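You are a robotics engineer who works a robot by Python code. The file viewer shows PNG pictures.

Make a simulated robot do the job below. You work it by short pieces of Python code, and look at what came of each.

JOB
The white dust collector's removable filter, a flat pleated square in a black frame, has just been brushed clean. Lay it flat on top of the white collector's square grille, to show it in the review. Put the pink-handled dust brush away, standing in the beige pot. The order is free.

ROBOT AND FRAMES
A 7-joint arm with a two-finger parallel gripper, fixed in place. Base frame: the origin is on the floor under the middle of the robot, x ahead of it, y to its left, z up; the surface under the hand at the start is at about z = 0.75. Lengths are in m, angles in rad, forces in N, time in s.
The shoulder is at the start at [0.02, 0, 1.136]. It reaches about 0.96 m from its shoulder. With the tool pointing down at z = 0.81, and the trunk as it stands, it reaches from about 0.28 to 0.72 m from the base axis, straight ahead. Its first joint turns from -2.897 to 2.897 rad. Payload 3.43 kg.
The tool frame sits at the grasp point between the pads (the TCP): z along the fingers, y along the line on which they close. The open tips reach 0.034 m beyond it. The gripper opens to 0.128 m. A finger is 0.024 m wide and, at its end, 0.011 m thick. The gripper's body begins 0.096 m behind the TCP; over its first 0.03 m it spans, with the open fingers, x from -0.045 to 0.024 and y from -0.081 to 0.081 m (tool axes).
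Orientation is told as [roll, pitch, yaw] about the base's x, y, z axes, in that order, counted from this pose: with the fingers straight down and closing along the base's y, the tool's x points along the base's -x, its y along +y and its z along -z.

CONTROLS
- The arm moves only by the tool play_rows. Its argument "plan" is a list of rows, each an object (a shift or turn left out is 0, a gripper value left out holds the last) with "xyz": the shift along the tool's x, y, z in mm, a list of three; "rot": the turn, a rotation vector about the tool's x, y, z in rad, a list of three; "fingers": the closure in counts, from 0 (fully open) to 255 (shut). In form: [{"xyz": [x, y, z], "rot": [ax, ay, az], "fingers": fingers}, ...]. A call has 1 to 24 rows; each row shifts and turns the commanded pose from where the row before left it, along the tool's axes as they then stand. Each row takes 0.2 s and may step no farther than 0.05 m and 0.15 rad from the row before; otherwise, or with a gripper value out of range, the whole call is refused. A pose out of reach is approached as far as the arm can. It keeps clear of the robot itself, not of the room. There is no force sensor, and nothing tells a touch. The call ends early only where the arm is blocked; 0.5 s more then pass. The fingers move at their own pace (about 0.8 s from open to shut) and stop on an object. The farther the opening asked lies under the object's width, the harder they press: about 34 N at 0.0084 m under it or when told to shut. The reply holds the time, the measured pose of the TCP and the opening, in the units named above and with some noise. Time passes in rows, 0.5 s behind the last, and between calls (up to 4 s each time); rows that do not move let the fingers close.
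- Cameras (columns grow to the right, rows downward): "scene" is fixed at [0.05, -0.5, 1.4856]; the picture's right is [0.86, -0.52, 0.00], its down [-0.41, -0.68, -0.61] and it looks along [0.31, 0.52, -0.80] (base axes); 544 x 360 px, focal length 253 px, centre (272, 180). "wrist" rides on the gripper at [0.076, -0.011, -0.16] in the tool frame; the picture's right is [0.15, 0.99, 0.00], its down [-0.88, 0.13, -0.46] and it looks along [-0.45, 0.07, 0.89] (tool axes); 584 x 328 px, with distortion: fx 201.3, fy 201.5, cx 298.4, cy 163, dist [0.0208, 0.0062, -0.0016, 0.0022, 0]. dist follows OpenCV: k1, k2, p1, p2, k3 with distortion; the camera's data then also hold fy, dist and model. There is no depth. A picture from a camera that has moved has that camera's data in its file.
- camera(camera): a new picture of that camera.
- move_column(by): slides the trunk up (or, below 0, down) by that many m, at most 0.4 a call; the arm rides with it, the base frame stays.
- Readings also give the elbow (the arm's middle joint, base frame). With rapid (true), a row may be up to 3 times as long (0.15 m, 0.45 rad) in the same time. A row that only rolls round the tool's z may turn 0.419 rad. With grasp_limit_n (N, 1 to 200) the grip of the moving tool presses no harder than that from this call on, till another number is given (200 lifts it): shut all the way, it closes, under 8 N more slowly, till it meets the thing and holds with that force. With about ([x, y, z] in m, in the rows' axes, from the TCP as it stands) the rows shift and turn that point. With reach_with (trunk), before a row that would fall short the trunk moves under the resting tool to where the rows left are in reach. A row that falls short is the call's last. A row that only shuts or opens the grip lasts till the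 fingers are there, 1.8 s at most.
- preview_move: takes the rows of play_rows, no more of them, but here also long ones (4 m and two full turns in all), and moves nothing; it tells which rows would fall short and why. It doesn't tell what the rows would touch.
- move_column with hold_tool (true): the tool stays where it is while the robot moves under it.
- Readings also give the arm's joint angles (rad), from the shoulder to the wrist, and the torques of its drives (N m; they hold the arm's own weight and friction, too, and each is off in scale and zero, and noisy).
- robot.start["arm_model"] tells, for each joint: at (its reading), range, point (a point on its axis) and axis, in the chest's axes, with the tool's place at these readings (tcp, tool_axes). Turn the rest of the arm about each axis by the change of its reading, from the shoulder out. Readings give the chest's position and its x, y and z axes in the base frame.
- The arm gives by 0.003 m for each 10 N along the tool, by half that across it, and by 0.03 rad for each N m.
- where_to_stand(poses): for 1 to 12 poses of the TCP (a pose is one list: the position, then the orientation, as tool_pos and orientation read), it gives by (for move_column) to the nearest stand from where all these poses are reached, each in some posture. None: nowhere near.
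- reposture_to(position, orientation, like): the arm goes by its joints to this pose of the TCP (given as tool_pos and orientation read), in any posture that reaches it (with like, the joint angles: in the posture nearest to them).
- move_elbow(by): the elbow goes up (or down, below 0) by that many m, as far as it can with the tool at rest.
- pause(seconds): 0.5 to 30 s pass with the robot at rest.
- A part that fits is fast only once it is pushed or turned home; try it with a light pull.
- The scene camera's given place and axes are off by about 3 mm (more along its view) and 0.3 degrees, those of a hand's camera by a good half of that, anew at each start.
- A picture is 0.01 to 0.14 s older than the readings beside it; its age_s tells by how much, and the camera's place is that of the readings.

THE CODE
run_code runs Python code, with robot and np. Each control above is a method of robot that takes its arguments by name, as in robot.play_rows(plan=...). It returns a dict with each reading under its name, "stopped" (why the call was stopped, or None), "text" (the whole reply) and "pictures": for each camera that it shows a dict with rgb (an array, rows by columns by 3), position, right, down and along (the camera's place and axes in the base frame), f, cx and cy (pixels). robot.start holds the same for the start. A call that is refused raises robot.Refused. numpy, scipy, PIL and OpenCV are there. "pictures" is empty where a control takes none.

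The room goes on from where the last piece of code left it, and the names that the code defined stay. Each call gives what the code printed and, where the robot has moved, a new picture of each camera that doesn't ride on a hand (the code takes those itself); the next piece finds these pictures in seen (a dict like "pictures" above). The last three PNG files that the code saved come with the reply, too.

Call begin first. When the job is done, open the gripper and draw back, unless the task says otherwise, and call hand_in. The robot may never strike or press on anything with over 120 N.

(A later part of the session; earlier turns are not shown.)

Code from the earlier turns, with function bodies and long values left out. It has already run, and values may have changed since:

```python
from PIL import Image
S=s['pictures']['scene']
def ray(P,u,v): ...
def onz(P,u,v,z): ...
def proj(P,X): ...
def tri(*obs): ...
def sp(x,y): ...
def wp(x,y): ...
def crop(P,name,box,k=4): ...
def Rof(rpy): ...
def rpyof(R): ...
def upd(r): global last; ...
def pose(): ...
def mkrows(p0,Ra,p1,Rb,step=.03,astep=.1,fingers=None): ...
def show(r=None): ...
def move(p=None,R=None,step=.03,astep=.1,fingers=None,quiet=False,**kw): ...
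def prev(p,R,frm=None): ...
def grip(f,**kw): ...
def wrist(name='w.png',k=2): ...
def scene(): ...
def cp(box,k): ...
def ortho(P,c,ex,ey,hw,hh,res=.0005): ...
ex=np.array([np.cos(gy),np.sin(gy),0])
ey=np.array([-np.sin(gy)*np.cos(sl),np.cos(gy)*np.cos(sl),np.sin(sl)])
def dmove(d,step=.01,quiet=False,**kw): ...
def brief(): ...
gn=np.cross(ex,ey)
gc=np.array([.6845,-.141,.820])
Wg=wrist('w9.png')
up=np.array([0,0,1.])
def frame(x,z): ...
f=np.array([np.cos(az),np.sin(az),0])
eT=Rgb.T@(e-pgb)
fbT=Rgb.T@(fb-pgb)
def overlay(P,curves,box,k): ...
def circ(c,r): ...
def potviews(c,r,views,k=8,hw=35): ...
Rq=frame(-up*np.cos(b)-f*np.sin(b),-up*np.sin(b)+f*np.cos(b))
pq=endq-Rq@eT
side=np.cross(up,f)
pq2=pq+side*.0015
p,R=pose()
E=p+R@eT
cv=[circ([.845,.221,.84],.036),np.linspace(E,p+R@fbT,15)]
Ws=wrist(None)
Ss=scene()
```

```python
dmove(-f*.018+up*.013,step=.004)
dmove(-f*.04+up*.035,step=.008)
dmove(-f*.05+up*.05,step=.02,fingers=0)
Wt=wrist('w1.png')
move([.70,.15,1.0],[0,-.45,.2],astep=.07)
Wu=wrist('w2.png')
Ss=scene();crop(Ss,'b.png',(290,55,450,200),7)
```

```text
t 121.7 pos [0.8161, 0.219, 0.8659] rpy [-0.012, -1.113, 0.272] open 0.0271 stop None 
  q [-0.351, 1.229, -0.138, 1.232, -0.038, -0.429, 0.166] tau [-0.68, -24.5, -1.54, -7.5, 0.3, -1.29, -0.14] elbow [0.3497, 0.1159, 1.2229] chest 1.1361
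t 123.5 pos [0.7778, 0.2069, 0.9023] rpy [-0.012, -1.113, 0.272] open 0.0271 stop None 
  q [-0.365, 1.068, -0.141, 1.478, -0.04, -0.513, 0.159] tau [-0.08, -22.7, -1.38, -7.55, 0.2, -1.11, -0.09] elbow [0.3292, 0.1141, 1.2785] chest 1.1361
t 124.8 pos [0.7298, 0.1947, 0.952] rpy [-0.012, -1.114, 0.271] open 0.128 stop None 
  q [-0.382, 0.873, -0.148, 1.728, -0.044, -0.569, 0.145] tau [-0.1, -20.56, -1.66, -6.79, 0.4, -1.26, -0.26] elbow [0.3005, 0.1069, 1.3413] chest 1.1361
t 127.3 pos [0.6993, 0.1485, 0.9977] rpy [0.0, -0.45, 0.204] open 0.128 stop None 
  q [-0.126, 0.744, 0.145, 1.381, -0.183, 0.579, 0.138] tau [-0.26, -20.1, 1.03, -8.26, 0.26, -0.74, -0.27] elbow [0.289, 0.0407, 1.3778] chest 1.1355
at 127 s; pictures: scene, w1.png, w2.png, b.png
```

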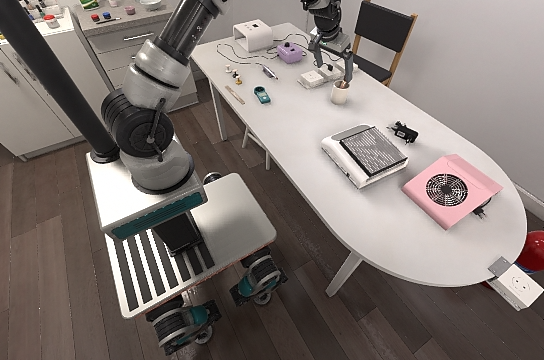

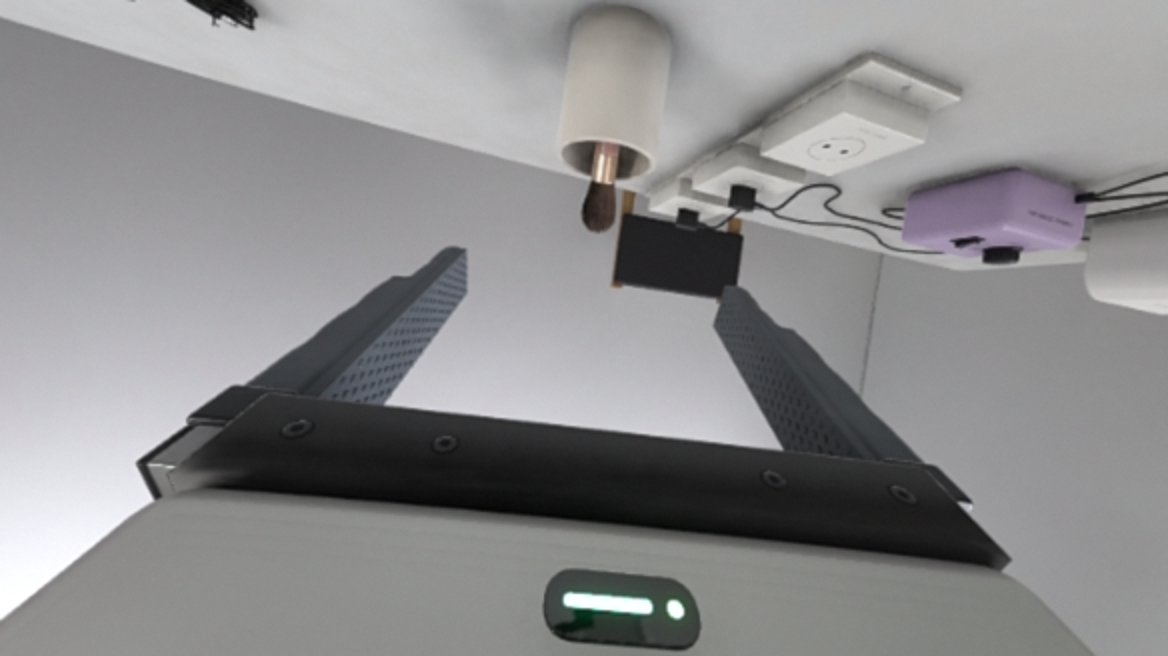

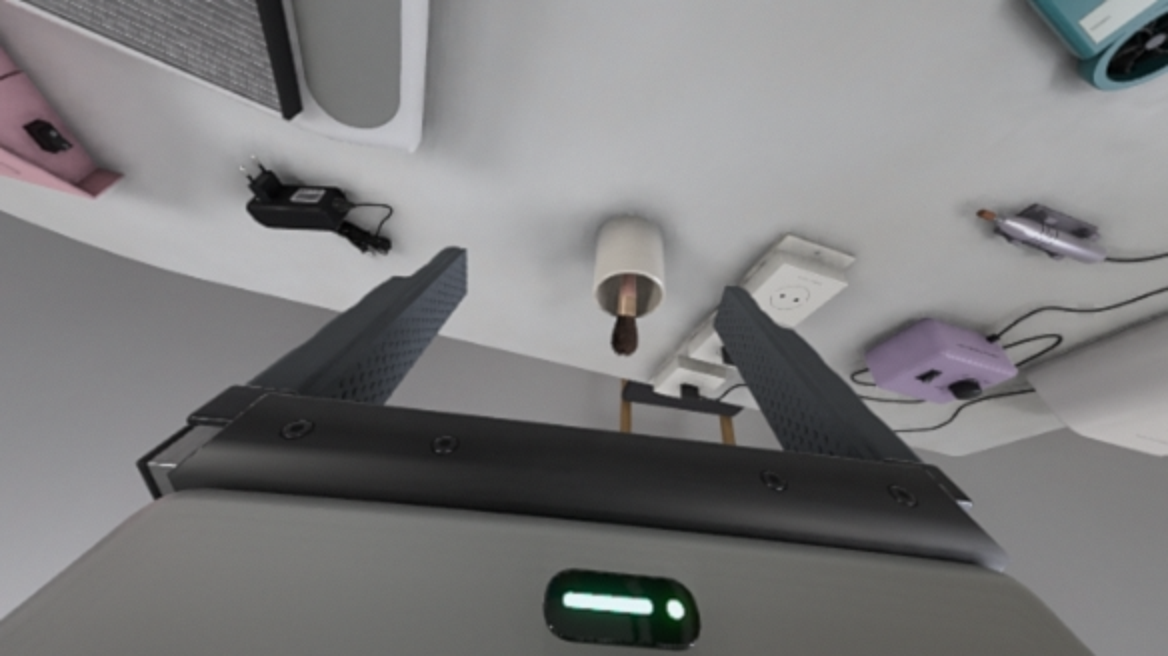

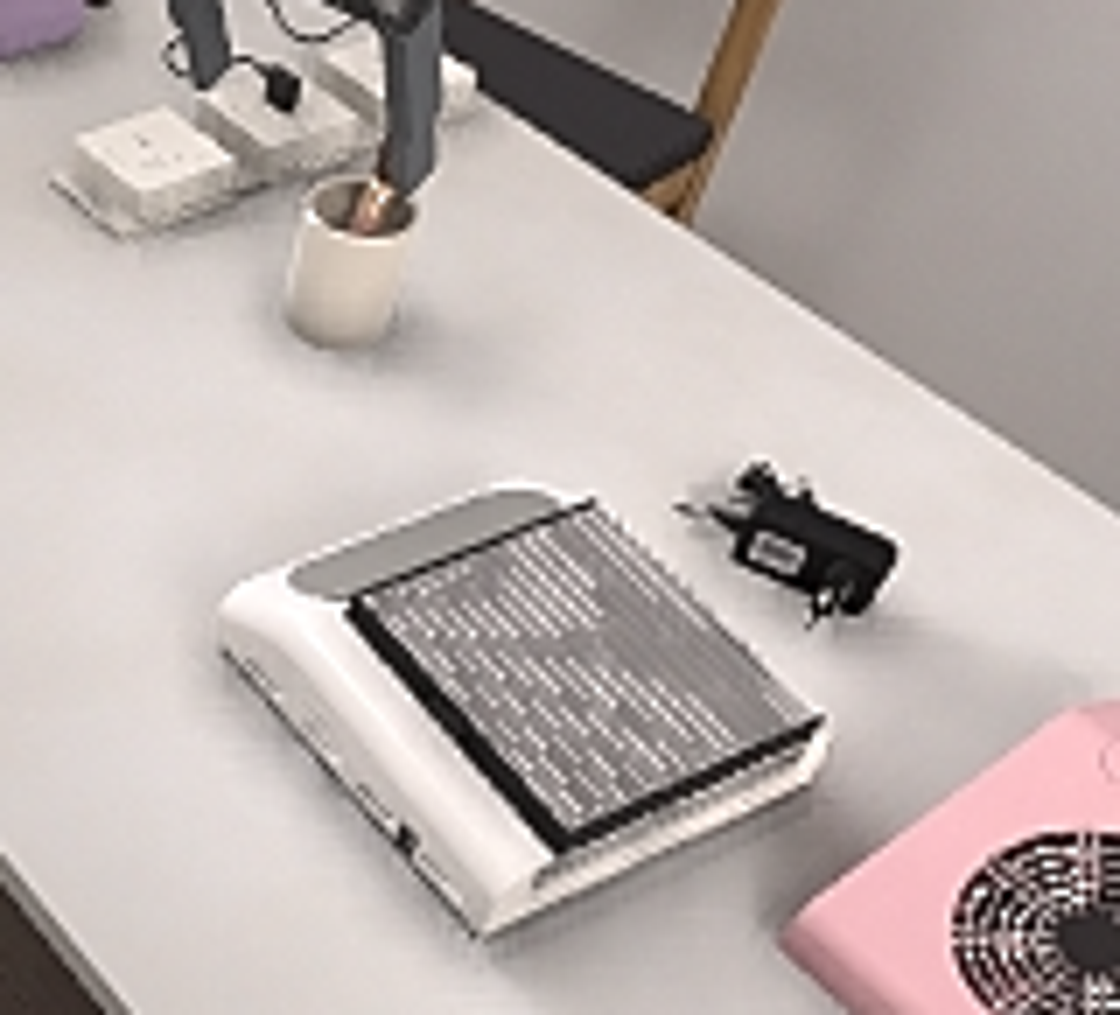

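```python
move([.46,.24,1.0],[0,0,0])
upd(robot.pause(seconds=5));show()
Se=scene()
d=np.abs(Se['rgb'].astype(int)-S['rgb'].astype(int)).max(2)
Image.fromarray(np.clip(d*3,0,255).astype(np.uint8)).resize((1088,720)).save('d.png')
crop(Se,'b.png',(180,0,544,300),4)
fc=np.array([gc+gn*.019+ex*sx*.082+ey*sy*.0865 for sx,sy in [(-1,-1),(-1,1),(1,1),(1,-1),(-1,-1)]])
Image.fromarray(overlay(Wg,[np.linspace(fc[i],fc[i+1],25) for i in range(4)],(200,20,410,200),5)).save('o.png')
```

```text
t 129.7 pos [0.4596, 0.2409, 1.0026] rpy [0.001, 0.001, -0.005] open 0.128 stop None 
  q [-0.401, 0.492, 0.129, 1.73, -0.075, 0.927, 0.565] tau [-0.63, -16.55, 0.39, -7.63, 0.1, -0.21, -0.11] elbow [0.2031, 0.0821, 1.4334] chest 1.1355
t 134.7 pos [0.4596, 0.2411, 1.0026] rpy [0.001, -0.001, -0.005] open 0.128 stop None 
  q [-0.403, 0.492, 0.129, 1.73, -0.075, 0.925, 0.565] tau [-0.85, -15.93, 0.32, -7.59, 0.17, -0.08, -0.18] elbow [0.2031, 0.0821, 1.4334] chest 1.1355
at 135 s; pictures: scene, d.png, b.png, o.png
```

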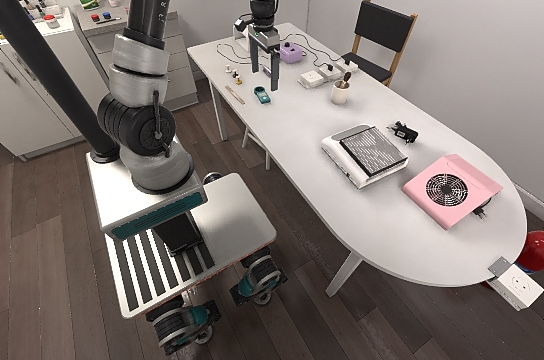

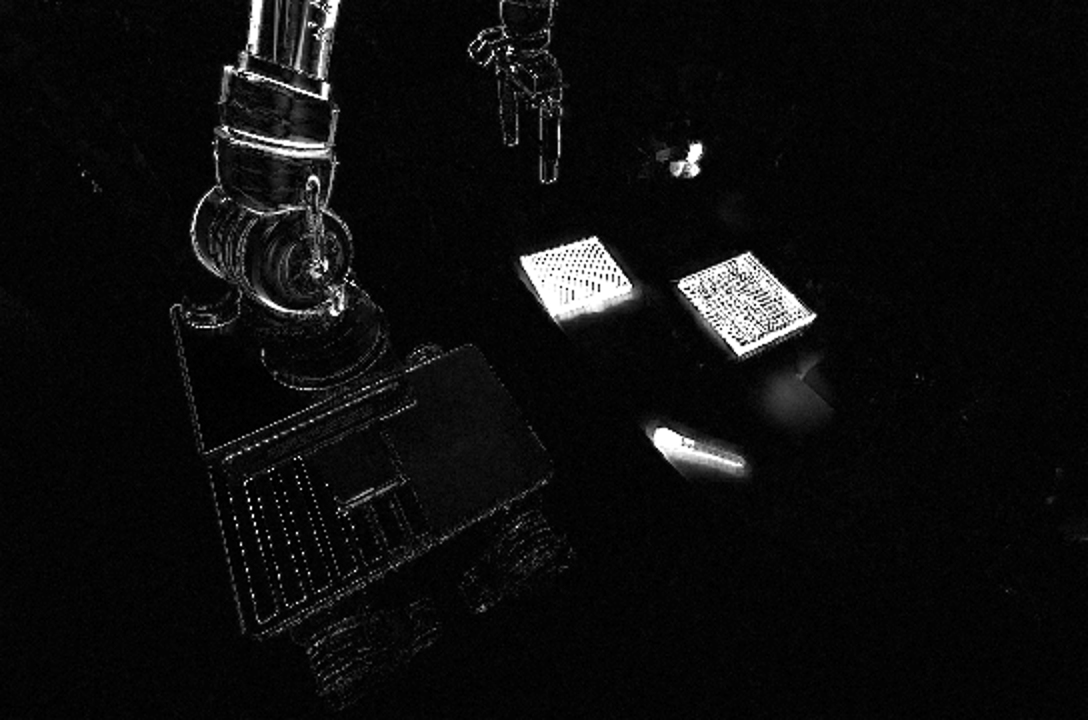

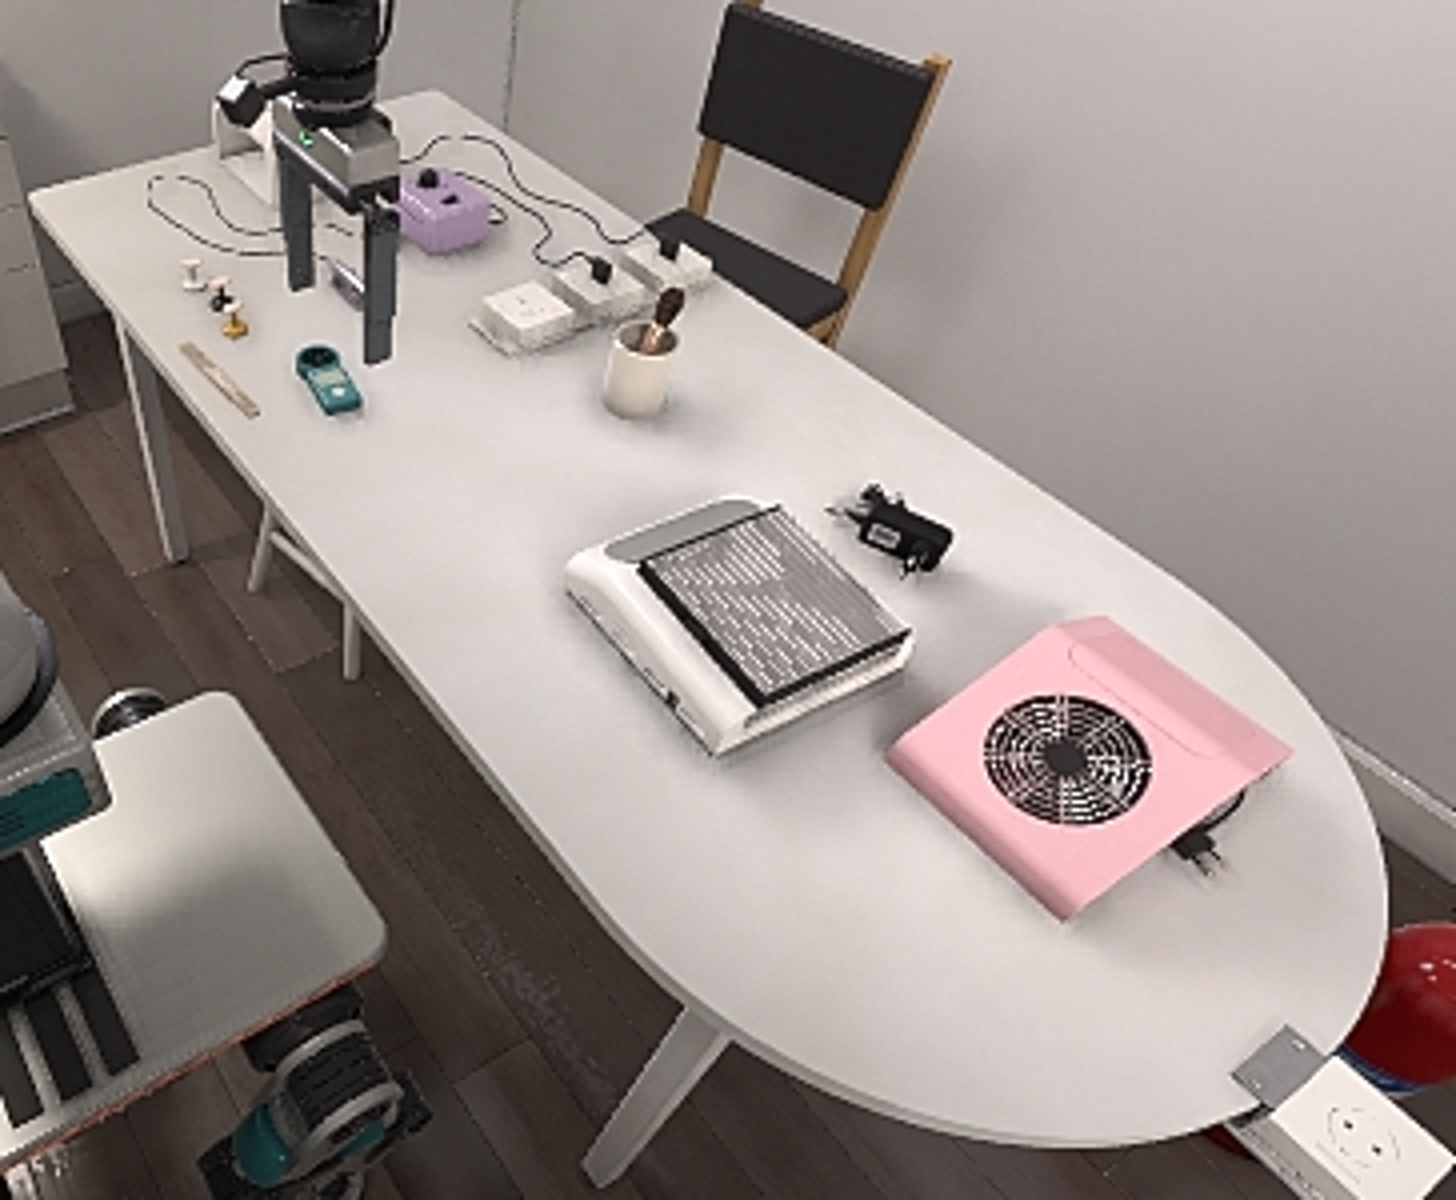

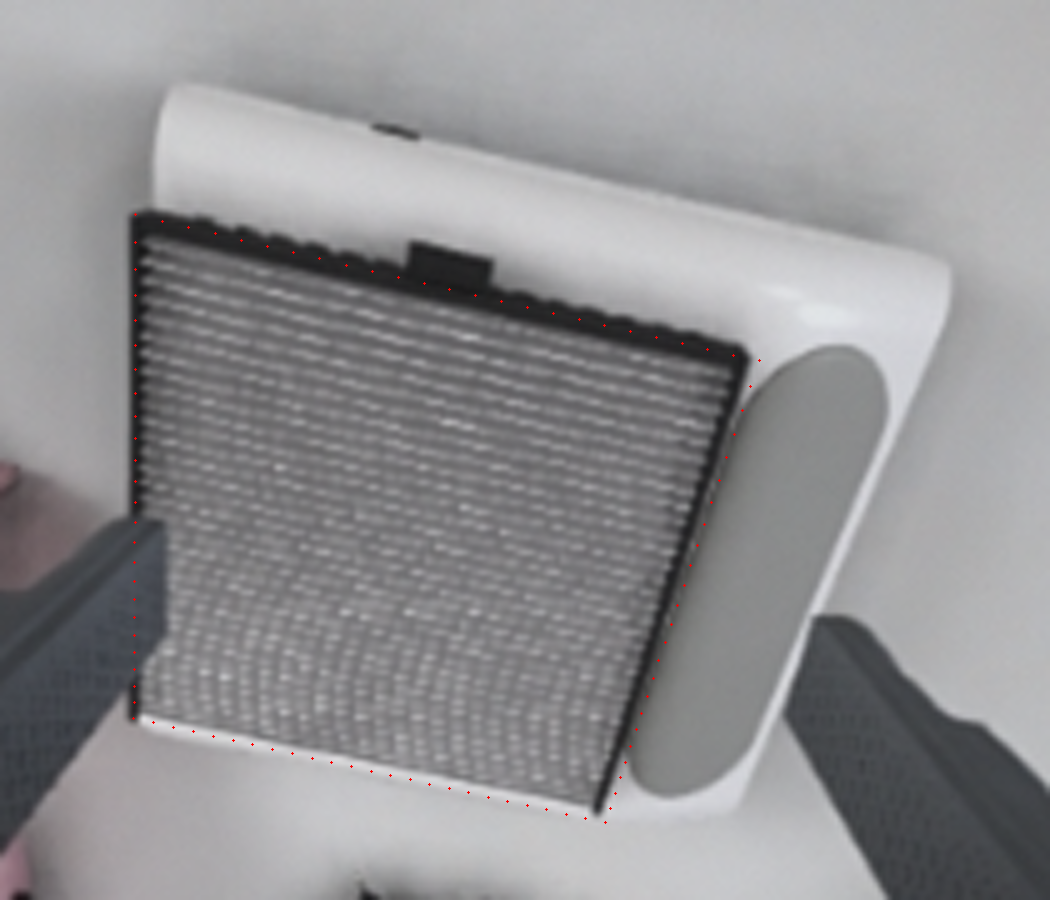

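Request:
hand_in()

```text
Handed in.
```

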